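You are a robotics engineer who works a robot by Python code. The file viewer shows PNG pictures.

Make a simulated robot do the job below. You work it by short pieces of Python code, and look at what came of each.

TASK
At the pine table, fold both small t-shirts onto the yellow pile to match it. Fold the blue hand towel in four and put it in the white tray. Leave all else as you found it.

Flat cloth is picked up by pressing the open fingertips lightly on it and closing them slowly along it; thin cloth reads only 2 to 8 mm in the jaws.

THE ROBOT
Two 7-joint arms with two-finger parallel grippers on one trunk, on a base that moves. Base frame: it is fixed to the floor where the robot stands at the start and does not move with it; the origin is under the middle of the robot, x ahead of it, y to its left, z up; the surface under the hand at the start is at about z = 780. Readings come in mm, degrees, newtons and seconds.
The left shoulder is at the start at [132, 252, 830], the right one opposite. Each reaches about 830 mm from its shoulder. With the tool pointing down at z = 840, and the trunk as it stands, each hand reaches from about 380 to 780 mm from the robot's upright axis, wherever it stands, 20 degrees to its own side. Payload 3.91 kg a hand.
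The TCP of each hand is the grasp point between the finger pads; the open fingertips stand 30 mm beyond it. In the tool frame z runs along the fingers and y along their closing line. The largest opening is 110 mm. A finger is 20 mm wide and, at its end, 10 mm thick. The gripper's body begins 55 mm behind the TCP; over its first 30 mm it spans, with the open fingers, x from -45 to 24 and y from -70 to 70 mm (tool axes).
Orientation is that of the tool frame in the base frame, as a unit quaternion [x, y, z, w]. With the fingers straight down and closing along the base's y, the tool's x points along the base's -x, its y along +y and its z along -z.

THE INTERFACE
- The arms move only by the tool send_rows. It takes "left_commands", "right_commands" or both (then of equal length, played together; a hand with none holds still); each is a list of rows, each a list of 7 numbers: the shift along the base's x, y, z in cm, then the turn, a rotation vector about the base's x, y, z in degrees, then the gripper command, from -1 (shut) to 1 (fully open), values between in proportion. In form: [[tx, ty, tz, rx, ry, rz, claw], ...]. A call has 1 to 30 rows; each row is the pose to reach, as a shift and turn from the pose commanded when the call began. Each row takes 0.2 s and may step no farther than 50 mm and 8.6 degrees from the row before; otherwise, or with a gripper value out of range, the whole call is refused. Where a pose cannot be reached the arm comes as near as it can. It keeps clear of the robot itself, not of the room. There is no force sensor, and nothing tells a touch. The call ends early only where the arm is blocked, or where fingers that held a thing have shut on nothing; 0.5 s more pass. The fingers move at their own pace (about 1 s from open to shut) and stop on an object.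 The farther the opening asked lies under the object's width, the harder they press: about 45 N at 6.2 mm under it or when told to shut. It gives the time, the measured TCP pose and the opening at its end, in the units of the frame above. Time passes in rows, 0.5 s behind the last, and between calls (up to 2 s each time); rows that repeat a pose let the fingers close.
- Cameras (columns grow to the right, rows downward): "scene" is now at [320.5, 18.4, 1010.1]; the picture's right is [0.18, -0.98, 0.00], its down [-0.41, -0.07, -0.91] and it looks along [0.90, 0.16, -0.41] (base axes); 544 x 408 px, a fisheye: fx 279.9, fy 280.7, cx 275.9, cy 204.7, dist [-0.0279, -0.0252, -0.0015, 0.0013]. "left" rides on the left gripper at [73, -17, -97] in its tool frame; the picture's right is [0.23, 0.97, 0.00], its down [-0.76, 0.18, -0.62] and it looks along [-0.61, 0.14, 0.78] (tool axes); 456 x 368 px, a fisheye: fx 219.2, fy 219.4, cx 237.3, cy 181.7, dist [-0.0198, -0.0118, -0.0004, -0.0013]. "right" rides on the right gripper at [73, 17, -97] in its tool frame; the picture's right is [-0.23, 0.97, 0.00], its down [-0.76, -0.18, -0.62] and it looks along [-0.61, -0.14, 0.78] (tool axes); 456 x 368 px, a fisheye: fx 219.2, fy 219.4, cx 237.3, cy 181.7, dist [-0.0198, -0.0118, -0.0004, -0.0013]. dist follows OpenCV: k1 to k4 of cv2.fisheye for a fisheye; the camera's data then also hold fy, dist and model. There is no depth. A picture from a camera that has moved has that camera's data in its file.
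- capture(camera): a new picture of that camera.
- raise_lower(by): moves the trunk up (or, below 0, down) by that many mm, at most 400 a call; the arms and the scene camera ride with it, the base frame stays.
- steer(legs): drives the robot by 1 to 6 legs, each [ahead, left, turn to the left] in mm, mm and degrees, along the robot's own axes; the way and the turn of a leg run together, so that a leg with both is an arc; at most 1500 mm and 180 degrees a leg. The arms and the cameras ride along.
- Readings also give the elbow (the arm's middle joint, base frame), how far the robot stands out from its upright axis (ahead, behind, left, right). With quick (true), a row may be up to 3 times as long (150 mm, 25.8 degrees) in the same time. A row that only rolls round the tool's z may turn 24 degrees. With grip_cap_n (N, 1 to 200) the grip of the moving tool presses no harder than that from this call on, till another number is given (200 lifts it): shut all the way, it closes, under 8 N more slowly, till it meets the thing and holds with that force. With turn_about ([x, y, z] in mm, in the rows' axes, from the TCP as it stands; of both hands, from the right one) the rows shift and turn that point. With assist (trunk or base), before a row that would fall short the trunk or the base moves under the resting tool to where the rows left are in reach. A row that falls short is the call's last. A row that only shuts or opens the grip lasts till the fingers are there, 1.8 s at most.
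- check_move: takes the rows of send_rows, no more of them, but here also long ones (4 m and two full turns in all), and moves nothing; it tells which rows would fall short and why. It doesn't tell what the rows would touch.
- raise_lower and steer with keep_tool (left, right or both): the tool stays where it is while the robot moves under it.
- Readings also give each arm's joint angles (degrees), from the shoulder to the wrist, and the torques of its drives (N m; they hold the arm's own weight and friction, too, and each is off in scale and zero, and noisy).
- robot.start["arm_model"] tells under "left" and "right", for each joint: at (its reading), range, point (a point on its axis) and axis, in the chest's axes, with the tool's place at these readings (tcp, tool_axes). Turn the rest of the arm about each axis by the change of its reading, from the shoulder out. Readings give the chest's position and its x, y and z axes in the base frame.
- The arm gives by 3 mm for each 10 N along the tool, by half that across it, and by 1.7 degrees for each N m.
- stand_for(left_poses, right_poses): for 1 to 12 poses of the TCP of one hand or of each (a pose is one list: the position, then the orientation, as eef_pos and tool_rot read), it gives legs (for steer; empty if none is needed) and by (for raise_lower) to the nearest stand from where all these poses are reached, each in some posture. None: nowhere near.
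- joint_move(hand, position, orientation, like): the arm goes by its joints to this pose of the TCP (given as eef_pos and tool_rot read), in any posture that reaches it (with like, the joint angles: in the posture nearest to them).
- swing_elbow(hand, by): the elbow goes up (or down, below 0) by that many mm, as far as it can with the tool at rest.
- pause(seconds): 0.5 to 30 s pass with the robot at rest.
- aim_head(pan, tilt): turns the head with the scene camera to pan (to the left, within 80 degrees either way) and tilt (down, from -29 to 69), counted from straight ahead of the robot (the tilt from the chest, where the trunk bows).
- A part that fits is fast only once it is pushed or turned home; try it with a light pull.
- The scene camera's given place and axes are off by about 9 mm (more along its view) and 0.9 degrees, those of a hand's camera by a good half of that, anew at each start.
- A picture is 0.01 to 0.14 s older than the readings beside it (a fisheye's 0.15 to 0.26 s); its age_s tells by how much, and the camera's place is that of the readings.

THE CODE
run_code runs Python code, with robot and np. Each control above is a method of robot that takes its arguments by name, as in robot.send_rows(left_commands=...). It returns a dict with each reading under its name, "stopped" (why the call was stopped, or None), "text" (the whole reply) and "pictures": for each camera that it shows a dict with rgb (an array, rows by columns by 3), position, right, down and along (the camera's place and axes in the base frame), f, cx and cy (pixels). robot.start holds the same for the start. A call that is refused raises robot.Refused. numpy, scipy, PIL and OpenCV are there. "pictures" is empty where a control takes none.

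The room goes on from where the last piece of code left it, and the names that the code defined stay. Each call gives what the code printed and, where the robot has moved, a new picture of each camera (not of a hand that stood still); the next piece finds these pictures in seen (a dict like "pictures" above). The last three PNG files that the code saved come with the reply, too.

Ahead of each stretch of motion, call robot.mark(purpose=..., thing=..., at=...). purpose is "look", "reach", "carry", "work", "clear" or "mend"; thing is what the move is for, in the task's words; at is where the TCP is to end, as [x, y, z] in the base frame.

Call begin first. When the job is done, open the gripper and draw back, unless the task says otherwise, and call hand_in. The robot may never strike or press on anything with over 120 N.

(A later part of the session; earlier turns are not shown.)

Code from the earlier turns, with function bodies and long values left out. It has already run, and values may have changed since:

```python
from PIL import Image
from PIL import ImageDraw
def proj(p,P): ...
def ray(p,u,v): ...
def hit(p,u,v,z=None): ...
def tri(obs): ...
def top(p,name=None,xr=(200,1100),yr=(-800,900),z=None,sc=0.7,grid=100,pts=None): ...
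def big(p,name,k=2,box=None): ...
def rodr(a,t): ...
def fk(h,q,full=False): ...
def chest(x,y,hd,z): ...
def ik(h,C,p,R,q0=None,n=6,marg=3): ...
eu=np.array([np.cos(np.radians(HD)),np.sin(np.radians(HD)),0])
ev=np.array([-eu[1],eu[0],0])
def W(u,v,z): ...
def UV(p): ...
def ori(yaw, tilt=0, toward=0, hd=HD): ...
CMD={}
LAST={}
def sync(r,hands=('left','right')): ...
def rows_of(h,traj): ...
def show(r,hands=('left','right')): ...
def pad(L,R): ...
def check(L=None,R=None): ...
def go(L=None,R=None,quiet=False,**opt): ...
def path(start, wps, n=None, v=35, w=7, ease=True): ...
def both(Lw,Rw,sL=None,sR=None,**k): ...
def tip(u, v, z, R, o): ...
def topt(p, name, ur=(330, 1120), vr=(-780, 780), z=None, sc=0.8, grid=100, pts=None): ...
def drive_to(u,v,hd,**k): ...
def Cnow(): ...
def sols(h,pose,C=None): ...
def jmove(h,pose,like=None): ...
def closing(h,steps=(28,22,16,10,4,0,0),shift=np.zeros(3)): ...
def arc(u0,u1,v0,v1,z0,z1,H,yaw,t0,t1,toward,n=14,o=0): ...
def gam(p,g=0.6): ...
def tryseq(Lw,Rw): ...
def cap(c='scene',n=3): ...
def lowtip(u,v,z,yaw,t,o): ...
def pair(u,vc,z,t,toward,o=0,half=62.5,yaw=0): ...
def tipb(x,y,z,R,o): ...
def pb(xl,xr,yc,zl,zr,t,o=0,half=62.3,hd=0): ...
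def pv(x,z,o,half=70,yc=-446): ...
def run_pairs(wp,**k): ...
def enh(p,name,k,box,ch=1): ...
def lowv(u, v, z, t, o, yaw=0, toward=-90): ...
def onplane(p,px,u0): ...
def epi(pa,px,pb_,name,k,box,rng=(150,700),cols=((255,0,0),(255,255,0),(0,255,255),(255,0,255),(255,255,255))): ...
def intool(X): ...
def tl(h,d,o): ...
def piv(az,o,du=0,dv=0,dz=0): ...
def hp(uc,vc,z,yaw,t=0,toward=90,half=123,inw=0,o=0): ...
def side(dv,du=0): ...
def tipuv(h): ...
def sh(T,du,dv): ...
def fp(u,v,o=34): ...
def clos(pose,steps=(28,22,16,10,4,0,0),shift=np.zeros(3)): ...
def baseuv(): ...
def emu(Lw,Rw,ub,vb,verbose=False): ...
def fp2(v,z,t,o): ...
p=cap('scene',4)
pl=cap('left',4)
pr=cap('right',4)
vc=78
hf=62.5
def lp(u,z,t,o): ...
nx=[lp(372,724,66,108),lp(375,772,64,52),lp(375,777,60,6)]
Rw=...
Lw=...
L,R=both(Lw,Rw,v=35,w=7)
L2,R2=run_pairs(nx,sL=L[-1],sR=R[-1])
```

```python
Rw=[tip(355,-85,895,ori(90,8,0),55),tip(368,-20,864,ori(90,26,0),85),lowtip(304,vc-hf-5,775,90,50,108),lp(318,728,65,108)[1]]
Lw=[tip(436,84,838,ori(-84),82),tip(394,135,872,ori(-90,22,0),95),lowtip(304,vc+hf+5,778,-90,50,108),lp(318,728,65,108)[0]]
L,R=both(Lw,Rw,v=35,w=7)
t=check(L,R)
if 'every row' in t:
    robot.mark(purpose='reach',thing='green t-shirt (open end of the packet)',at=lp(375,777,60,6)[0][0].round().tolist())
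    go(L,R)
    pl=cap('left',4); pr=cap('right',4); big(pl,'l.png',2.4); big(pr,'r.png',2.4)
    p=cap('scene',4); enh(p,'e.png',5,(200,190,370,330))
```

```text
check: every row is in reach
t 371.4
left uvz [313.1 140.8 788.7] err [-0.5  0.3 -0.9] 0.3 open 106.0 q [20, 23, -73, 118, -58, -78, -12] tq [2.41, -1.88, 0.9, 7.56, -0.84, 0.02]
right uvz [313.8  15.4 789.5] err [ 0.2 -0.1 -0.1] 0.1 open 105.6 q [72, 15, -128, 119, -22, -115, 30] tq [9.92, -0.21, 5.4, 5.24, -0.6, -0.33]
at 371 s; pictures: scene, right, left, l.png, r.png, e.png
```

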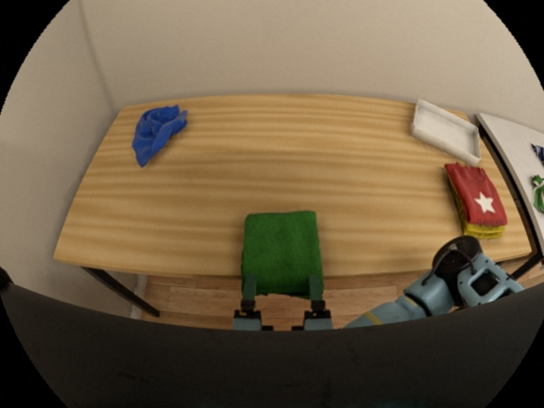

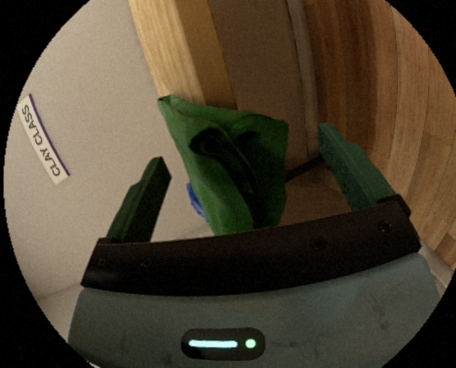

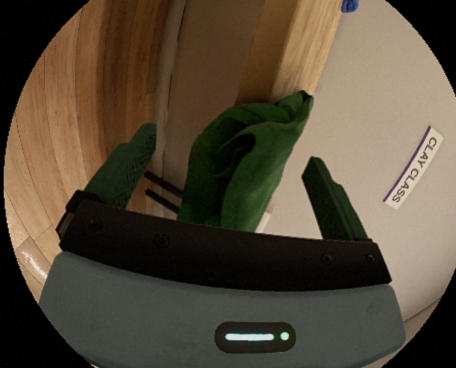

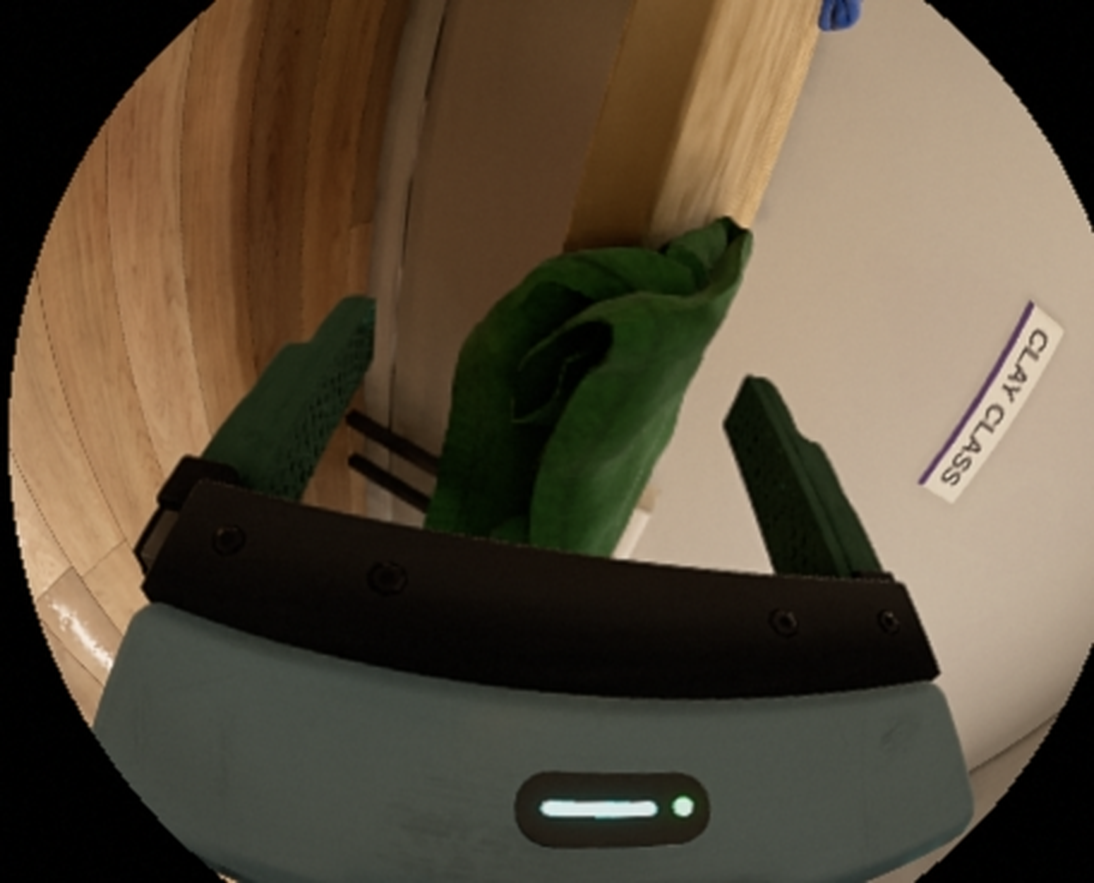

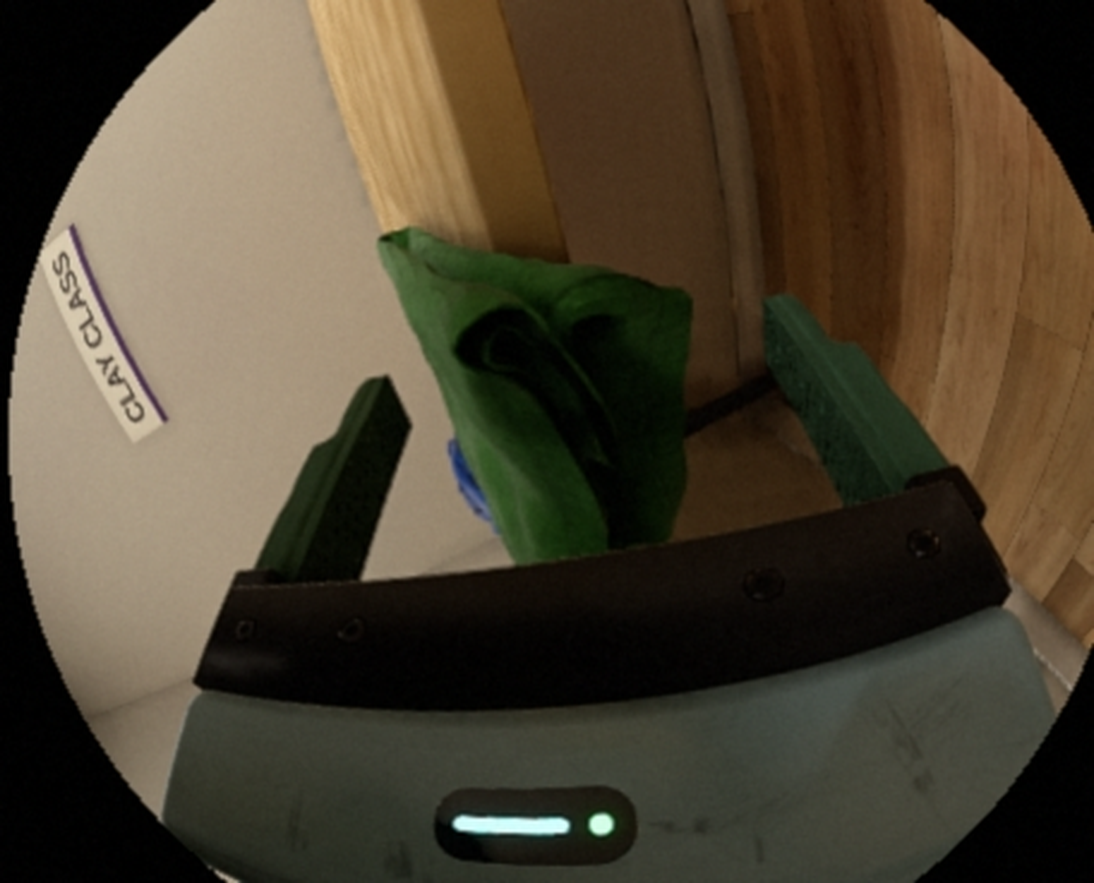

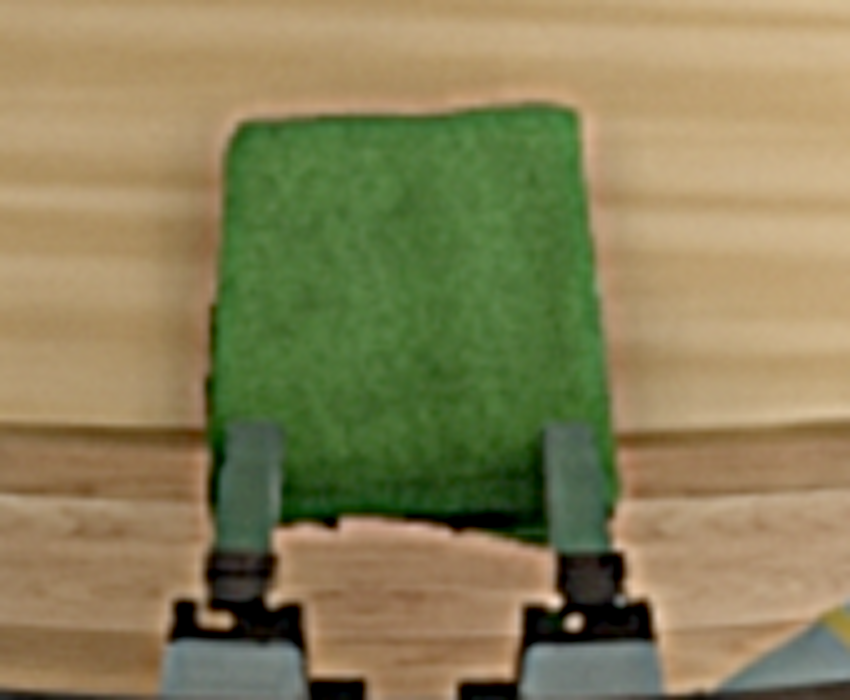

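```python
def hitv(p,a,b_,v):
    r_=ray(p,a,b_); t_=(v-p['position']@ev)/(r_@ev); return UV(p['position']+t_*r_)
k=2.4
print('cams',UV(pl['position']),UV(pr['position']))
print('L table bottom edge',[UV(hit(pl,a/k,b_/k,755.5)) for a,b_ in ((651,215),(690,70))],'top',[UV(hit(pl,a/k,b_/k,780.5)) for a,b_ in ((757,215),(805,60))])
print('R table bottom edge',[UV(hit(pr,a/k,b_/k,755.5)) for a,b_ in ((490,235),(445,70))],'top',[UV(hit(pr,a/k,b_/k,780.5)) for a,b_ in ((385,222),(325,70))])
for nm,(a,b_),v in (('shoulder fold',(550,258),160),('shoulder low',(465,345),140),('neck',(435,500),120),('hem corner',(605,325),155),('hem',(535,490),125)): print('L',nm,hitv(pl,a/k,b_/k,v))
for nm,(a,b_),v in (('shoulder',(590,268),-3),('neck pt',(688,293),22),('neck',(682,500),80),('hem corner',(470,335),0),('hem',(590,480),35)): print('R',nm,hitv(pr,a/k,b_/k,v))
```

```text
cams [219.1 214.1 816.8] [219.  -58.2 817.1]
L table bottom edge [array([478.3, 157.3, 755.5]), array([468. , 235.6, 755.5])] top [array([1025.8,  100.7,  780.5]), array([895.8, 337.9, 780.5])]
R table bottom edge [array([488.5,   9. , 755.5]), array([476.9, -83.6, 755.5])] top [array([1017.9,   58.8,  780.5]), array([1349. , -261.1,  780.5])]
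L shoulder fold [360.  160.  757.4]
L shoulder low [327.5 140.  752. ]
L neck [291.9 120.  770. ]
L hem corner [341.4 155.  784.9]
L hem [305.7 125.  789.4]
R shoulder [358.7  -3.  758.7]
R neck pt [366.2  22.  720.1]
R neck [333.1  80.  753.4]
R hem corner [353.1  -0.  800.4]
R hem [317.  35. 789.]
at 371 s; pictures: none, as the robot has not moved
```

```python
print('L top front edge',[UV(hit(pl,a/k,b_/k,780.5)) for a,b_ in ((651,215),(690,70))],'bottom',[UV(hit(pl,a/k,b_/k,755.5)) for a,b_ in ((568,240),(610,70))])
print('R top front edge',[UV(hit(pr,a/k,b_/k,780.5)) for a,b_ in ((490,235),(445,70))],'bottom',[UV(hit(pr,a/k,b_/k,755.5)) for a,b_ in ((566,255),(520,70))])
def overlay(p,name,k,curves):
    big(p,name,k); I=Image.open(name); d=ImageDraw.Draw(I)
    for col,P in curves:
        uv,_=proj(p,np.array(P))
        for a,b_ in uv: d.ellipse([(a+.5)*k-3,(b_+.5)*k-3,(a+.5)*k+3,(b_+.5)*k+3],fill=col)
    I.save(name)
for p_,nm,v in ((pl,'l.png',vc+hf),(pr,'r.png',vc-hf)):
    cur=[((255,0,0),[W(382,vv,780.5) for vv in range(-200,400,15)]),((255,255,0),[W(382,vv,755.5) for vv in range(-200,400,15)]),
         ((0,255,255),[W(u,v,z) for u,z in ((330,722),(345,718),(360,718),(374,720),(374,735),(374,750),(374,765),(374,777))]),
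         ((255,0,255),[W(u,v,z) for u,z in ((376,822),(390,820),(405,820),(418,820))])]
    overlay(p_,nm,2.4,cur)
```

```text
L top front edge [array([372.6, 180.4, 780.5]), array([366.5, 226.8, 780.5])] bottom [array([376. , 162.2, 755.5]), array([373.8, 221. , 755.5])]
R top front edge [array([379. , -18.3, 780.5]), array([372.1, -73.3, 780.5])] bottom [array([ 3.847e+02, -6.000e-01,  7.555e+02]), array([381.7, -67.8, 755.5])]
at 371 s; pictures: l.png, r.png
```

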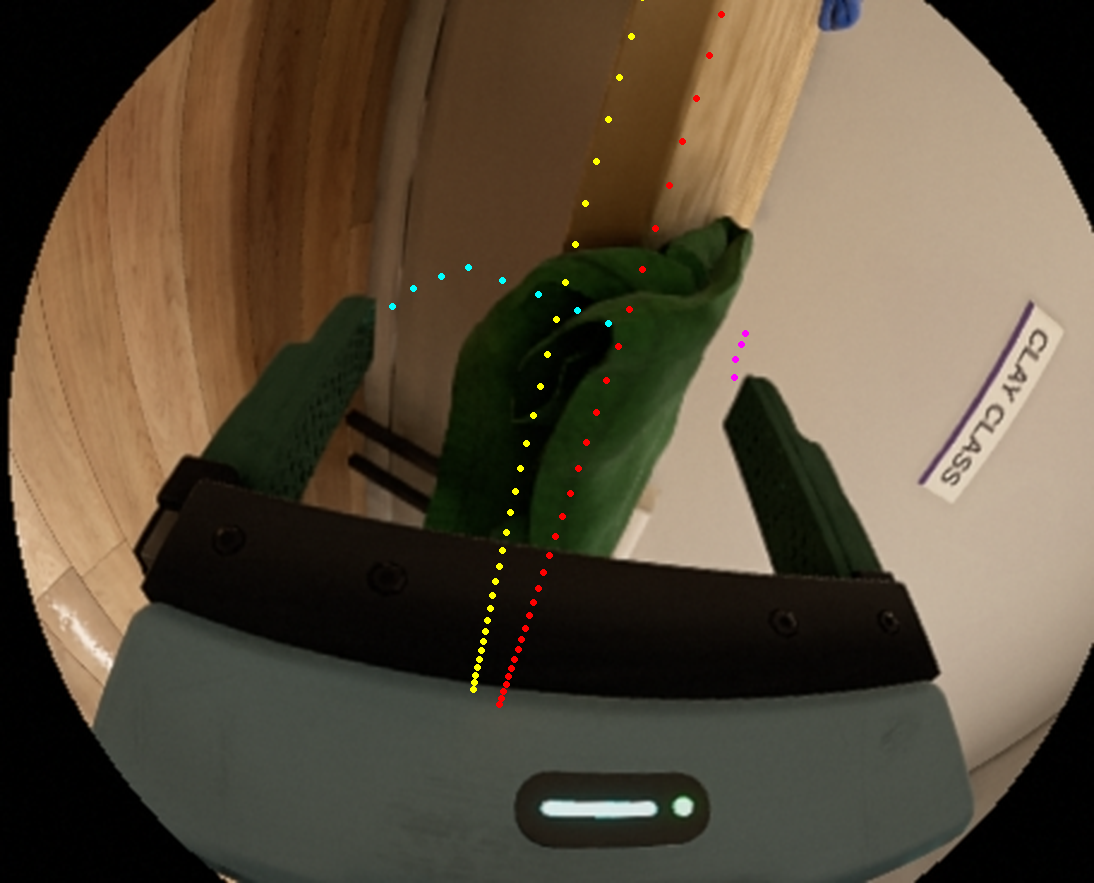

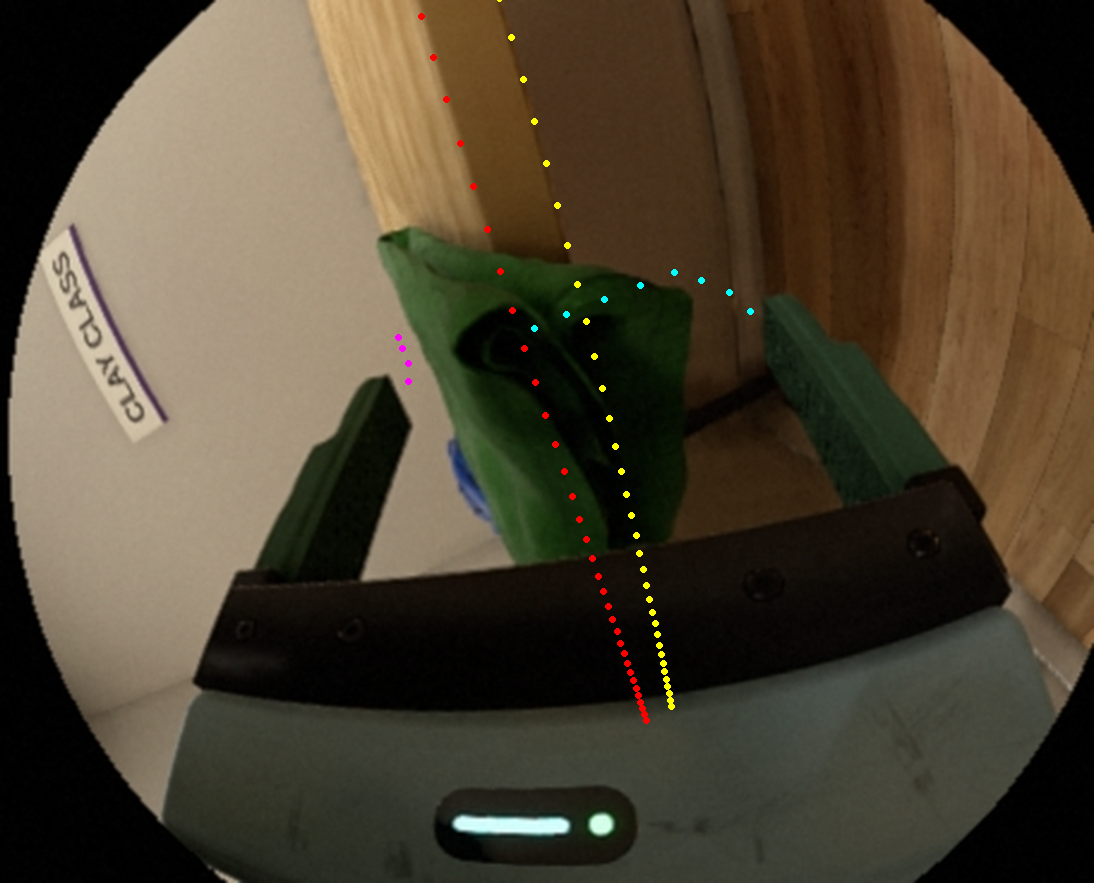

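```python
L,R=run_pairs([lp(345,720,66,108),lp(373,721,66,108)],v=20)
seq=[lp(373,730,66,98),lp(373,742,65.5,85),lp(373,754,65,72),lp(373,765,64,59),lp(373,773,63,47),lp(373,776,62,36),lp(373,778,61,26),lp(373,779,60,16),lp(374,781,60,6),lp(375,783,60,0),lp(375,783,60,0),lp(375,783,60,0)]
L+=[s[0] for s in seq]; R+=[s[1] for s in seq]
t=check(L,R)
if 'every row' in t:
    go(L,R)
    pl=cap('left',4); pr=cap('right',4); big(pl,'l.png',2.4); big(pr,'r.png',2.4)
```

```text
check: every row is in reach
t 375.6
left uvz [350.3 139.9 802.2] err [ 1.4 -0.5  4.2] 1.1 open 8.0 q [24, 21, -68, 119, -47, -78, -18] tq [-0.28, 0.02, -0.77, 3.38, 1.5, -0.54]
right uvz [350.7  16.2 801.5] err [1.6 0.8 3.5] 1.1 open 8.0 q [68, 22, -114, 120, -23, -105, 19] tq [5.08, 0.55, 2.53, 4.15, 1.59, 0.71]
at 376 s; pictures: scene, right, left, l.png, r.png
```

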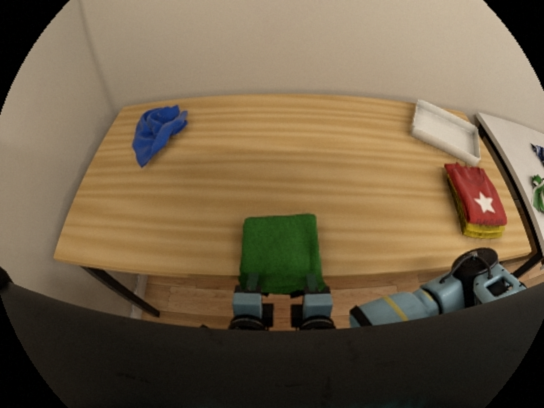

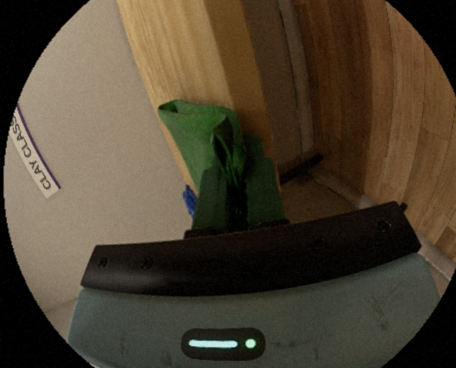

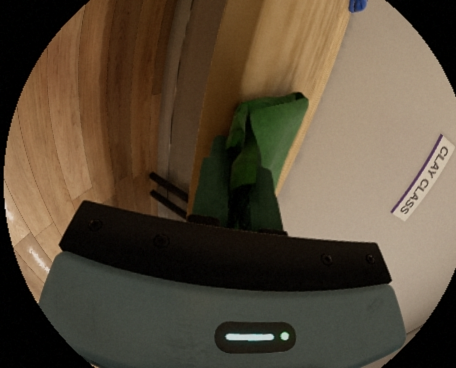

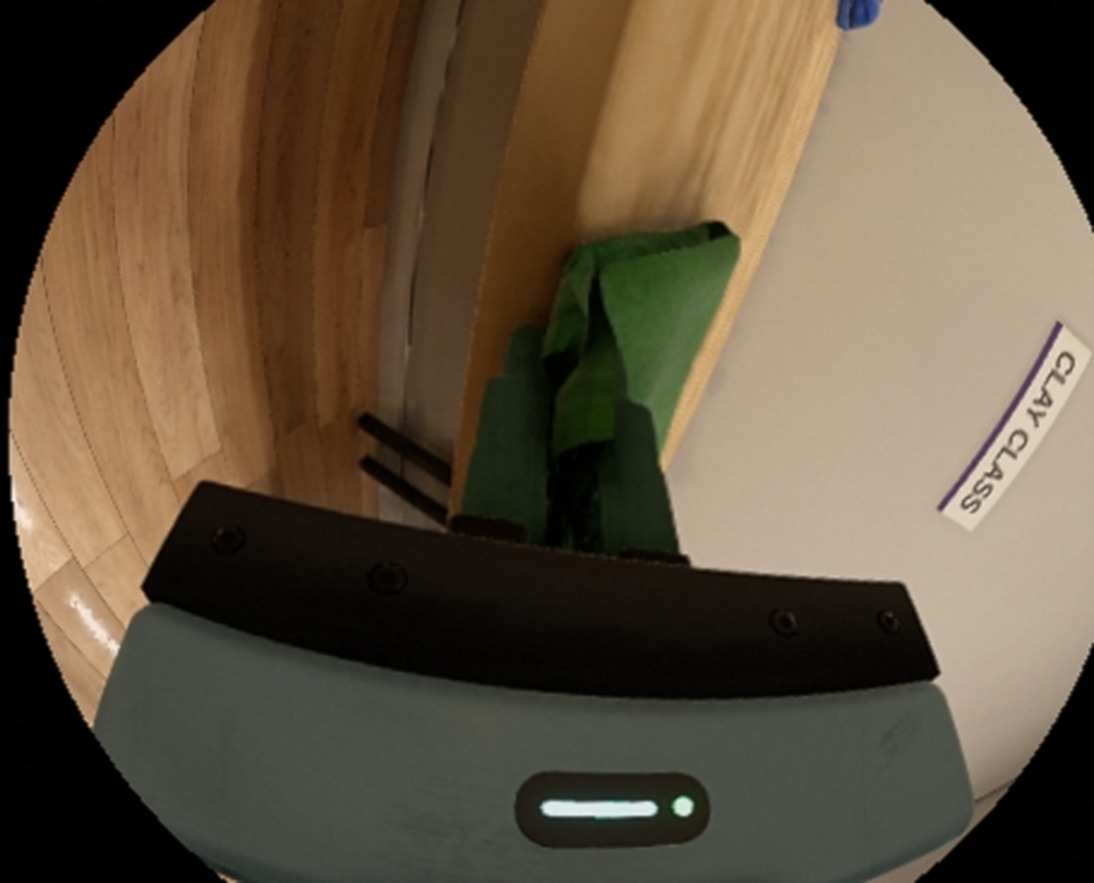

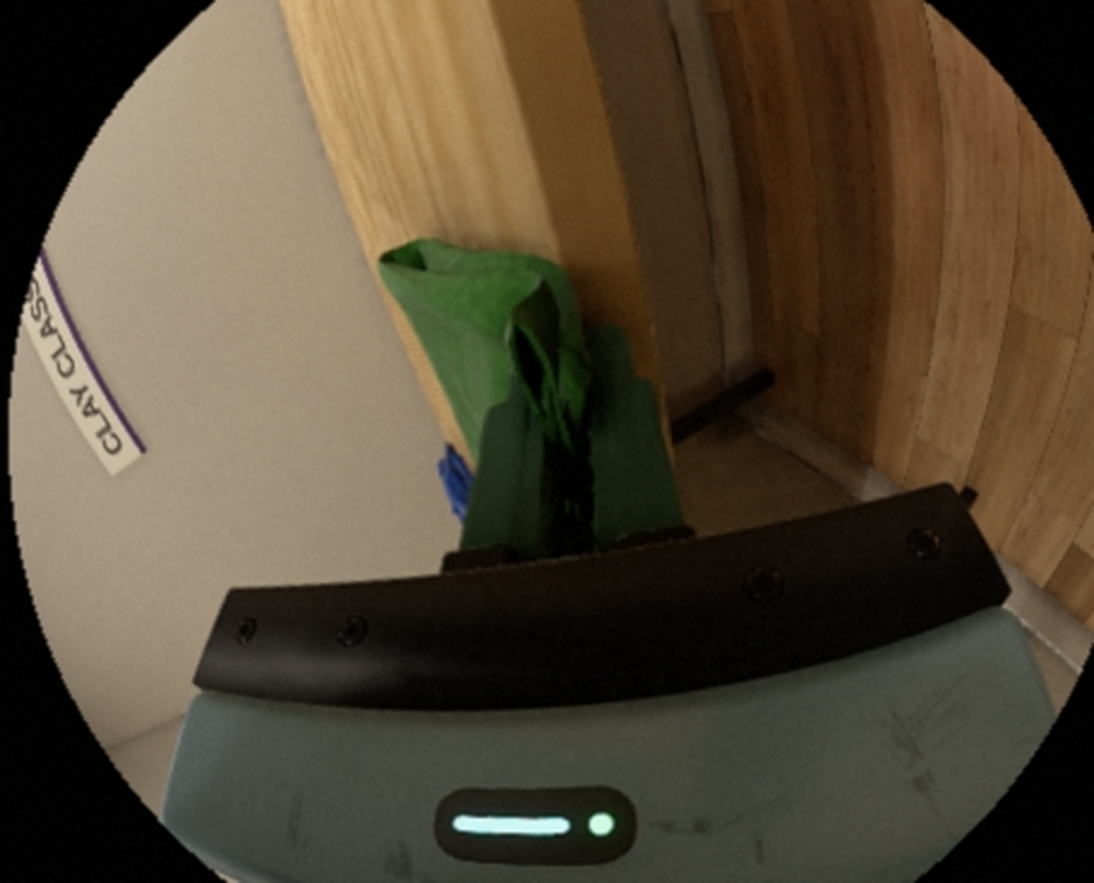

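```python
def pr2(u,z,t): return pair(u,vc,z,t,0)
L,R=run_pairs([pr2(376,815,57),pr2(392,880,43),pr2(400,970,20),pr2(385,1060,0)],v=28,w=6)
t=check(L,R)
if 'every row' in t:
    robot.mark(purpose='carry',thing='green t-shirt (onto the yellow pile)',at=[700,-385,890])
    go(L,R)
    pl=cap('left',4); pr=cap('right',4); big(pl,'l.png',2.2); big(pr,'r.png',2.2)
    p=cap('scene',4); big(p,'sc.png',2)
```

```text
check: every row is in reach
t 381.6
left uvz [ 385.3  140.5 1089.7] err [ 0.3  0.  -0.3] 0.3 open 7.6 q [121, 24, -84, 115, 102, -95, 1] tq [15.46, 0.09, 8.11, -1.73, 0.27, -0.18]
right uvz [ 385.4   15.4 1090. ] err [ 0.4 -0.  -0. ] 0.2 open 7.6 q [114, 26, -77, 117, 99, -102, 3] tq [15.48, 1.55, 8.93, -1.01, 0.06, -0.04]
at 382 s; pictures: scene, right, left, l.png, r.png, sc.png
```

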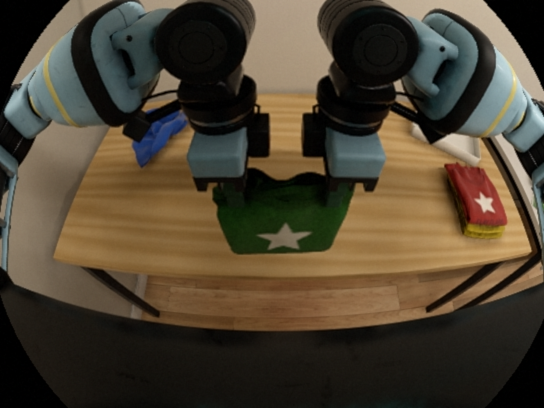

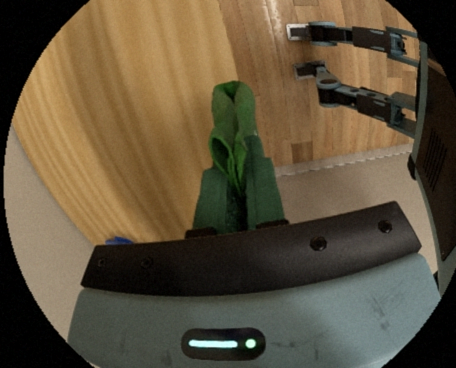

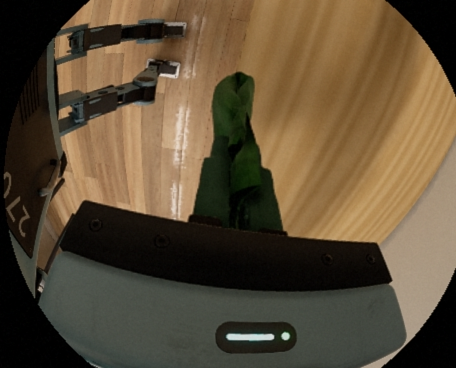

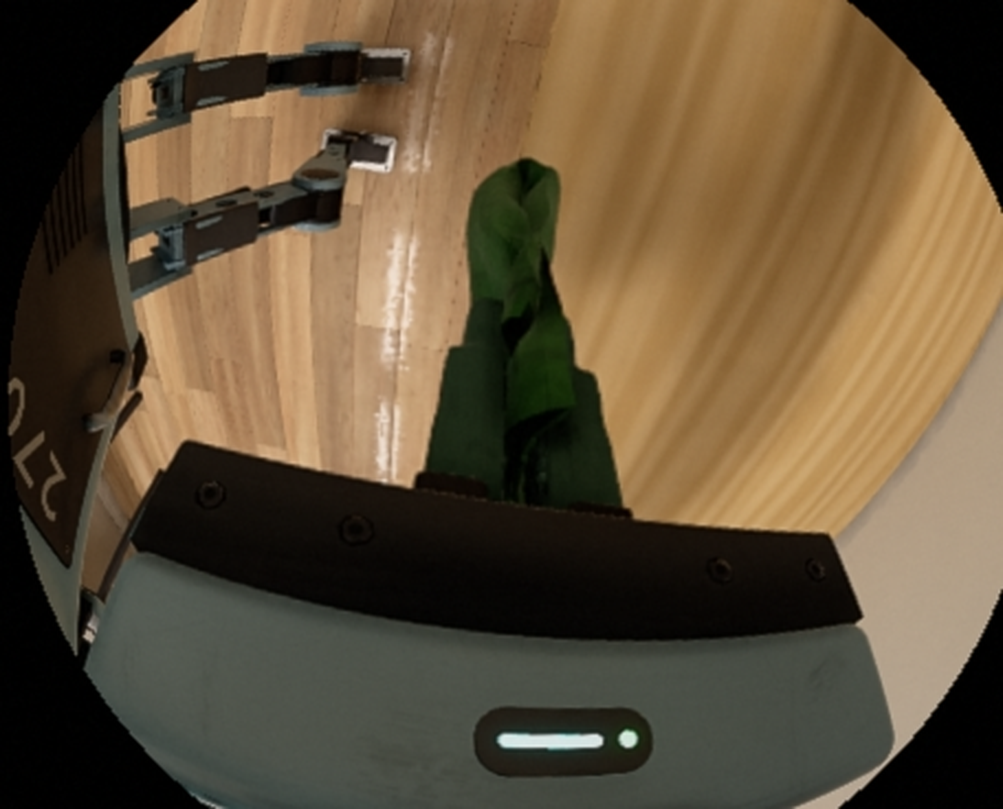

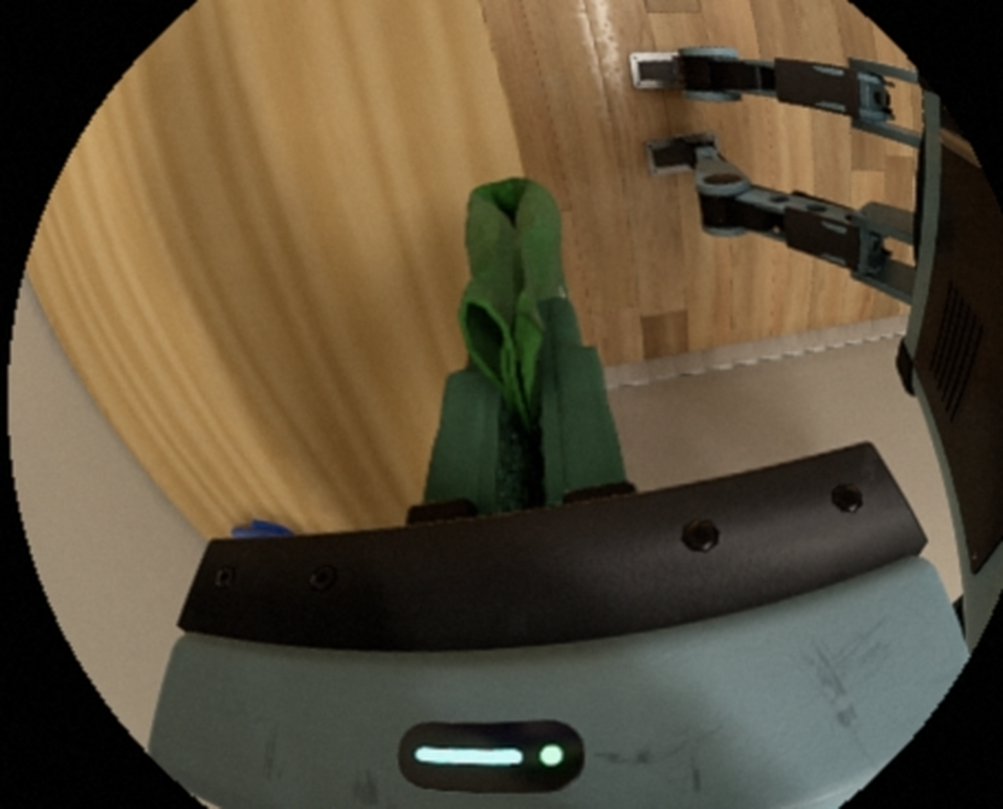

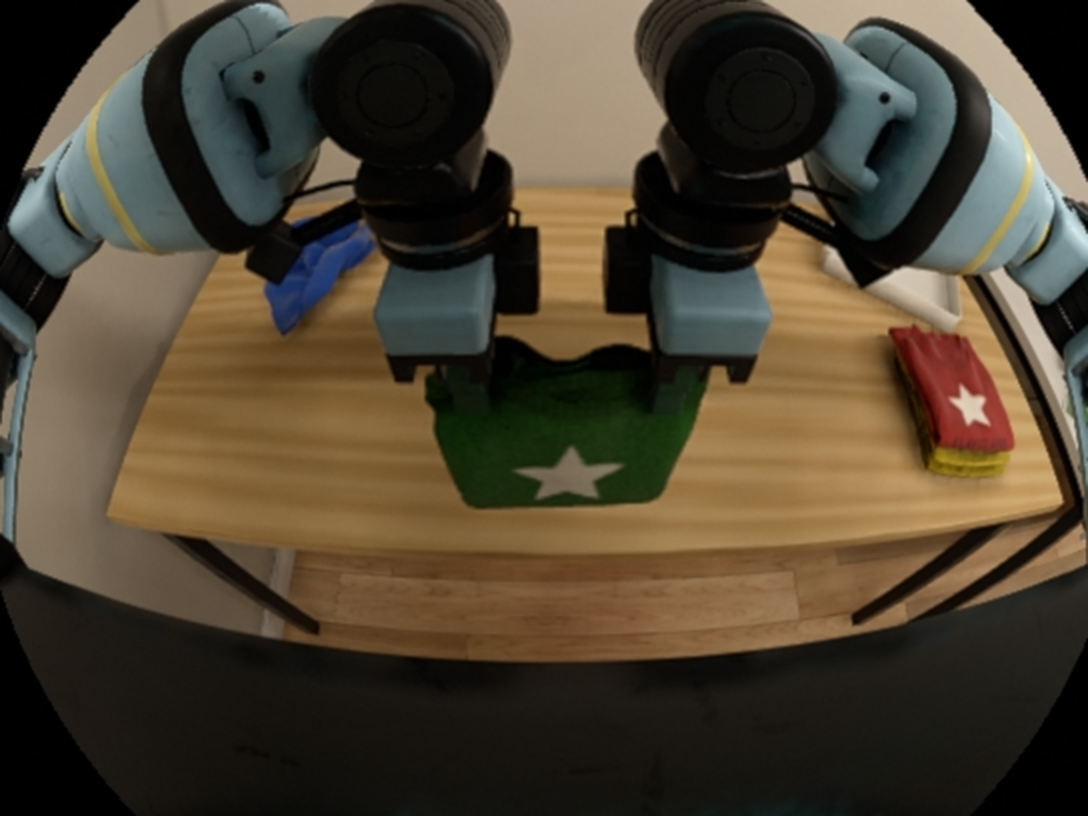

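```python
top(p,'top.png',xr=(400,850),yr=(-650,-250),z=838,sc=2,grid=50)
print(UV(p['position']),LAST['robot x, y, heading'],LAST['stands out'])
def hitu(p,a,b_,u):
    r_=ray(p,a,b_); t_=(u-p['position']@eu)/(r_@eu); return UV(p['position']+t_*r_)
print(hitu(p,470/2,506/2,378),hitu(p,655/2,500/2,378))
X,e=tri([(p,468/2,504/2),(pl,520/2.2,159/2.2)]); print(UV(X),e)
X,e=tri([(p,658/2,497/2),(pr,520/2.2,178/2.2)]); print(UV(X),e)
```

```text
[ 173.5   82.8 1345.5] [-1.2, 79.5, 6.0] [440.0, 280.0, 420.0, 430.0]
[378.  155.1 908.5] [378.   -3.  922.1]
[382.  161.  899.3] [3.2, 3.2]
[382.4  -4.8 921.7] [1.8, 1.8]
at 382 s; pictures: top.png
```

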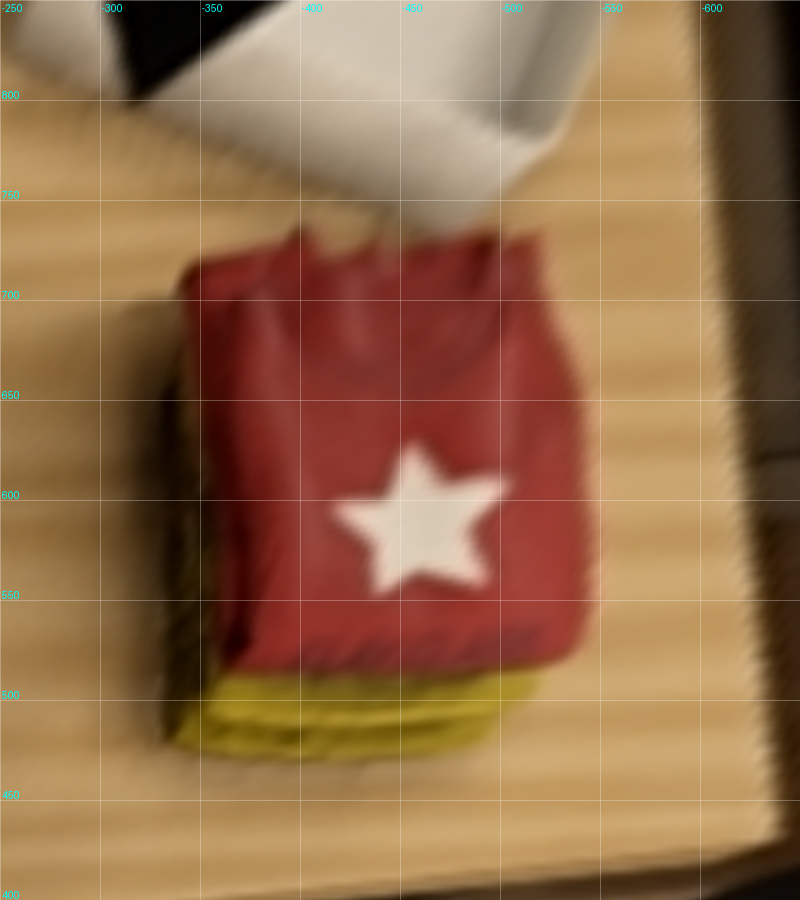

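```python
b=UV([178,-452]); drive_to(b[0],b[1],1.0)
print(LAST['robot x, y, heading'])
for h in ('left','right'):
    p_,R_,_=CMD[h]; print(h,(p_+R_.apply([0,0,30])).round(1))
p=cap('scene',4); pl=cap('left',4); pr=cap('right',4)
top(pl,'tl.png',xr=(440,800),yr=(-600,-300),z=832,sc=2.5,grid=20)
top(pr,'tr.png',xr=(440,800),yr=(-600,-300),z=832,sc=2.5,grid=20)
big(p,'sc.png',2)
```

```text
stopped None base uv [ 133.3 -461.4] heading 0.5 t 387.8
[176.9, -446.5, 0.5]
left [ 554.9 -386.1 1059.3]
right [ 555.  -510.8 1059.7]
at 389 s; pictures: scene, right, left, tl.png, tr.png, sc.png
```

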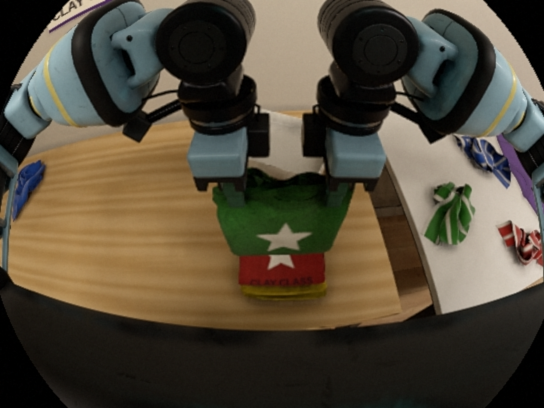

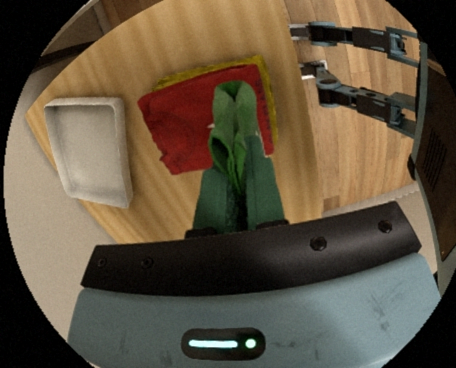

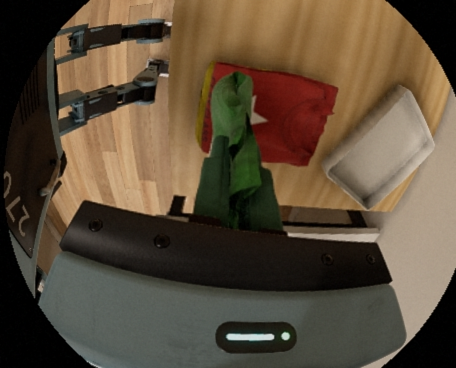

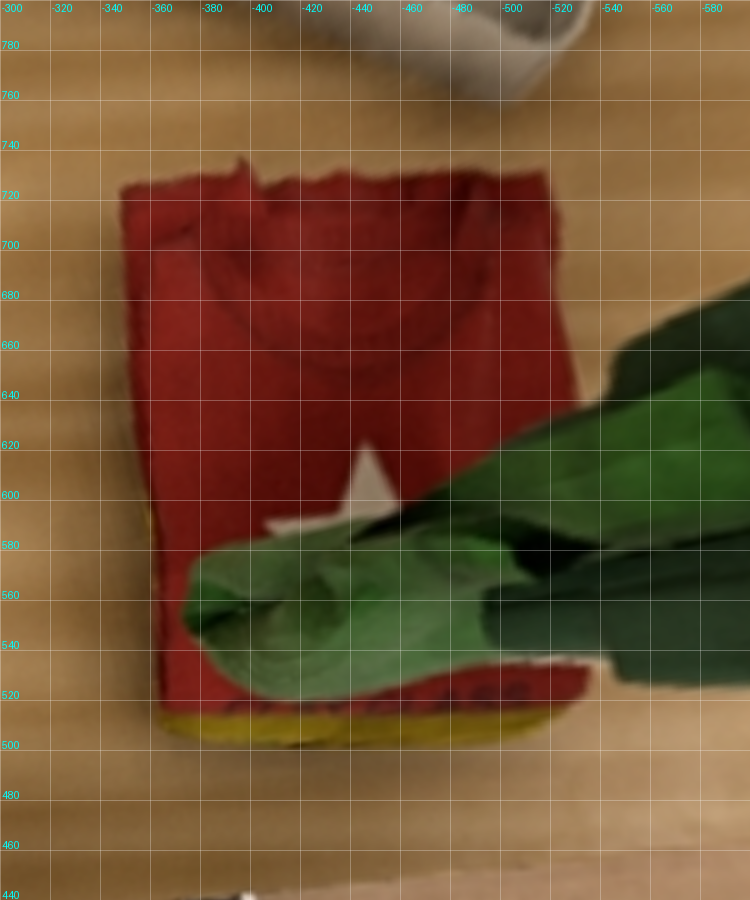

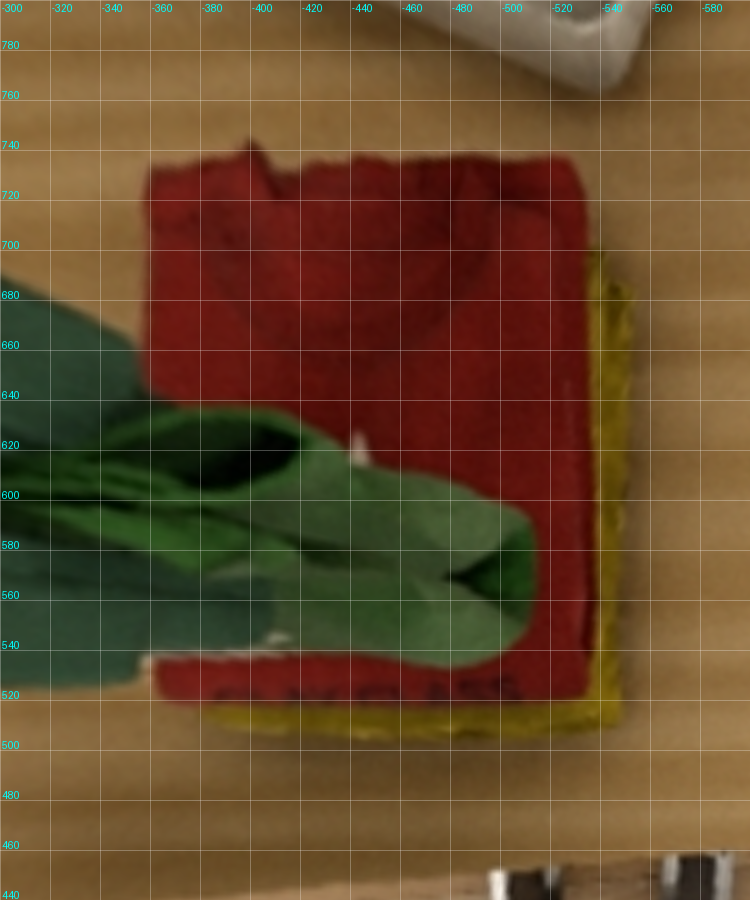

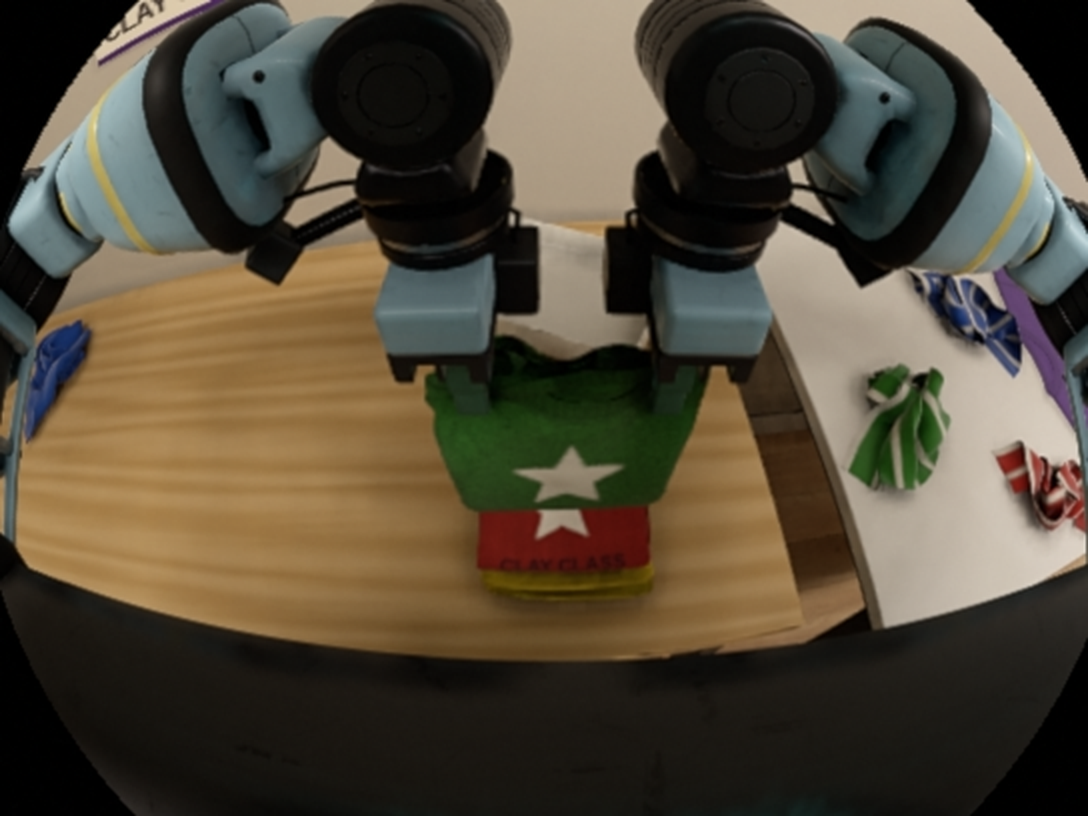

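```python
yc=-449
def layseq(tf):
    s=[pb(520,520,yc,1035,1030,0,hd=1),pb(508,508,yc,1008,999,2,hd=1)]
    for th,f in ((20,.25),(40,.55),(60,.8),(80,1)):
        a=np.radians(th); rl,rr=167,158
        s.append(pb(506+rl*np.sin(a),508+rr*np.sin(a),yc,841+rl*np.cos(a),841+rr*np.cos(a),tf*f,hd=1))
    return s
for tf in (37,45,52):
    s=layseq(tf); last=s[-1]
    ex=[(tuple((q[0]+q[1].apply([0,0,-45])+np.array([0,0,0]),q[1],24) for q in last))]
    L,R=run_pairs(s+ex,v=28); print(tf); t=check(L,R)
```

```text
37
check: every row is in reach
45
check: left hand would fall short: row 14, 15, 16, 17 (row 14: joint 6 at its end (1 is at the shoulder); short by 6.0 mm and 1.0 degrees; no clear posture reaches the last pose from here; it does with the base 100.0 mm ahead and 0.0 to the left; it does with the tool turned by [0.0, -30.0, 0.0] degrees about the base axes; with assist the robot looks for a place from which the rows are in reach)
right hand would fall short: row 15, 16, 17 (row 15: joint 6 at its end (1 is at the shoulder); short by 9.0 mm and 0.0 degrees; the last pose is in reach with the trunk moved by -50.0 mm; with assist the robot looks for a place from which the rows are in reach)
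52
check: left hand would fall short: row 13, 14, 15, 16, 17 (row 13: joint 6 at its end (1 is at the shoulder); short by 6.0 mm and 1.0 degrees; no clear posture reaches the last pose from here; it does with the base 100.0 mm ahead and 0.0 to the left and the trunk moved by -150.0; with assist the robot looks for a place from which the rows are in reach)
right hand would fall short: row 14, 15, 16, 17 (row 14: joint 6 at its end (1 is at the shoulder); short by 17.0 mm and 3.0 degrees; no clear posture reaches the last pose from here; it does with the base 100.0 mm ahead and 0.0 to the left; with assist the robot looks for a place from which the rows are in reach)
at 389 s; pictures: scene
```

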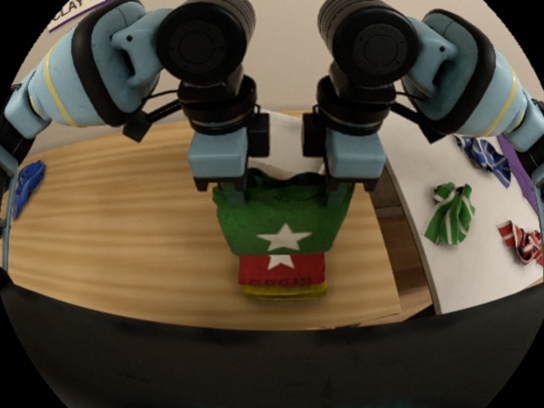

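```python
s=layseq(37)
L,R=run_pairs(s[:4],v=24)
go(L,R)
p=cap('scene',4); pl=cap('left',4); pr=cap('right',4)
big(pl,'l.png',2.2); big(pr,'r.png',2.2); enh(p,'e.png',5,(200,170,370,330))
```

```text
t 391.5
left uvz [ 584.2 -444.9  997.1] err [ 0.4 -0.4  0. ] 0.2 open 7.6 q [108, 19, -89, 87, 106, -98, -20] tq [18.64, -0.43, 8.53, 0.29, 0.6, -0.38]
right uvz [ 568.6 -568.8  990. ] err [ 0.5 -0.6 -0.2] 0.1 open 7.6 q [105, 21, -85, 90, 103, -100, -20] tq [18.65, 1.36, 9.08, 0.84, 0.33, -0.05]
at 392 s; pictures: scene, right, left, l.png, r.png, e.png
```

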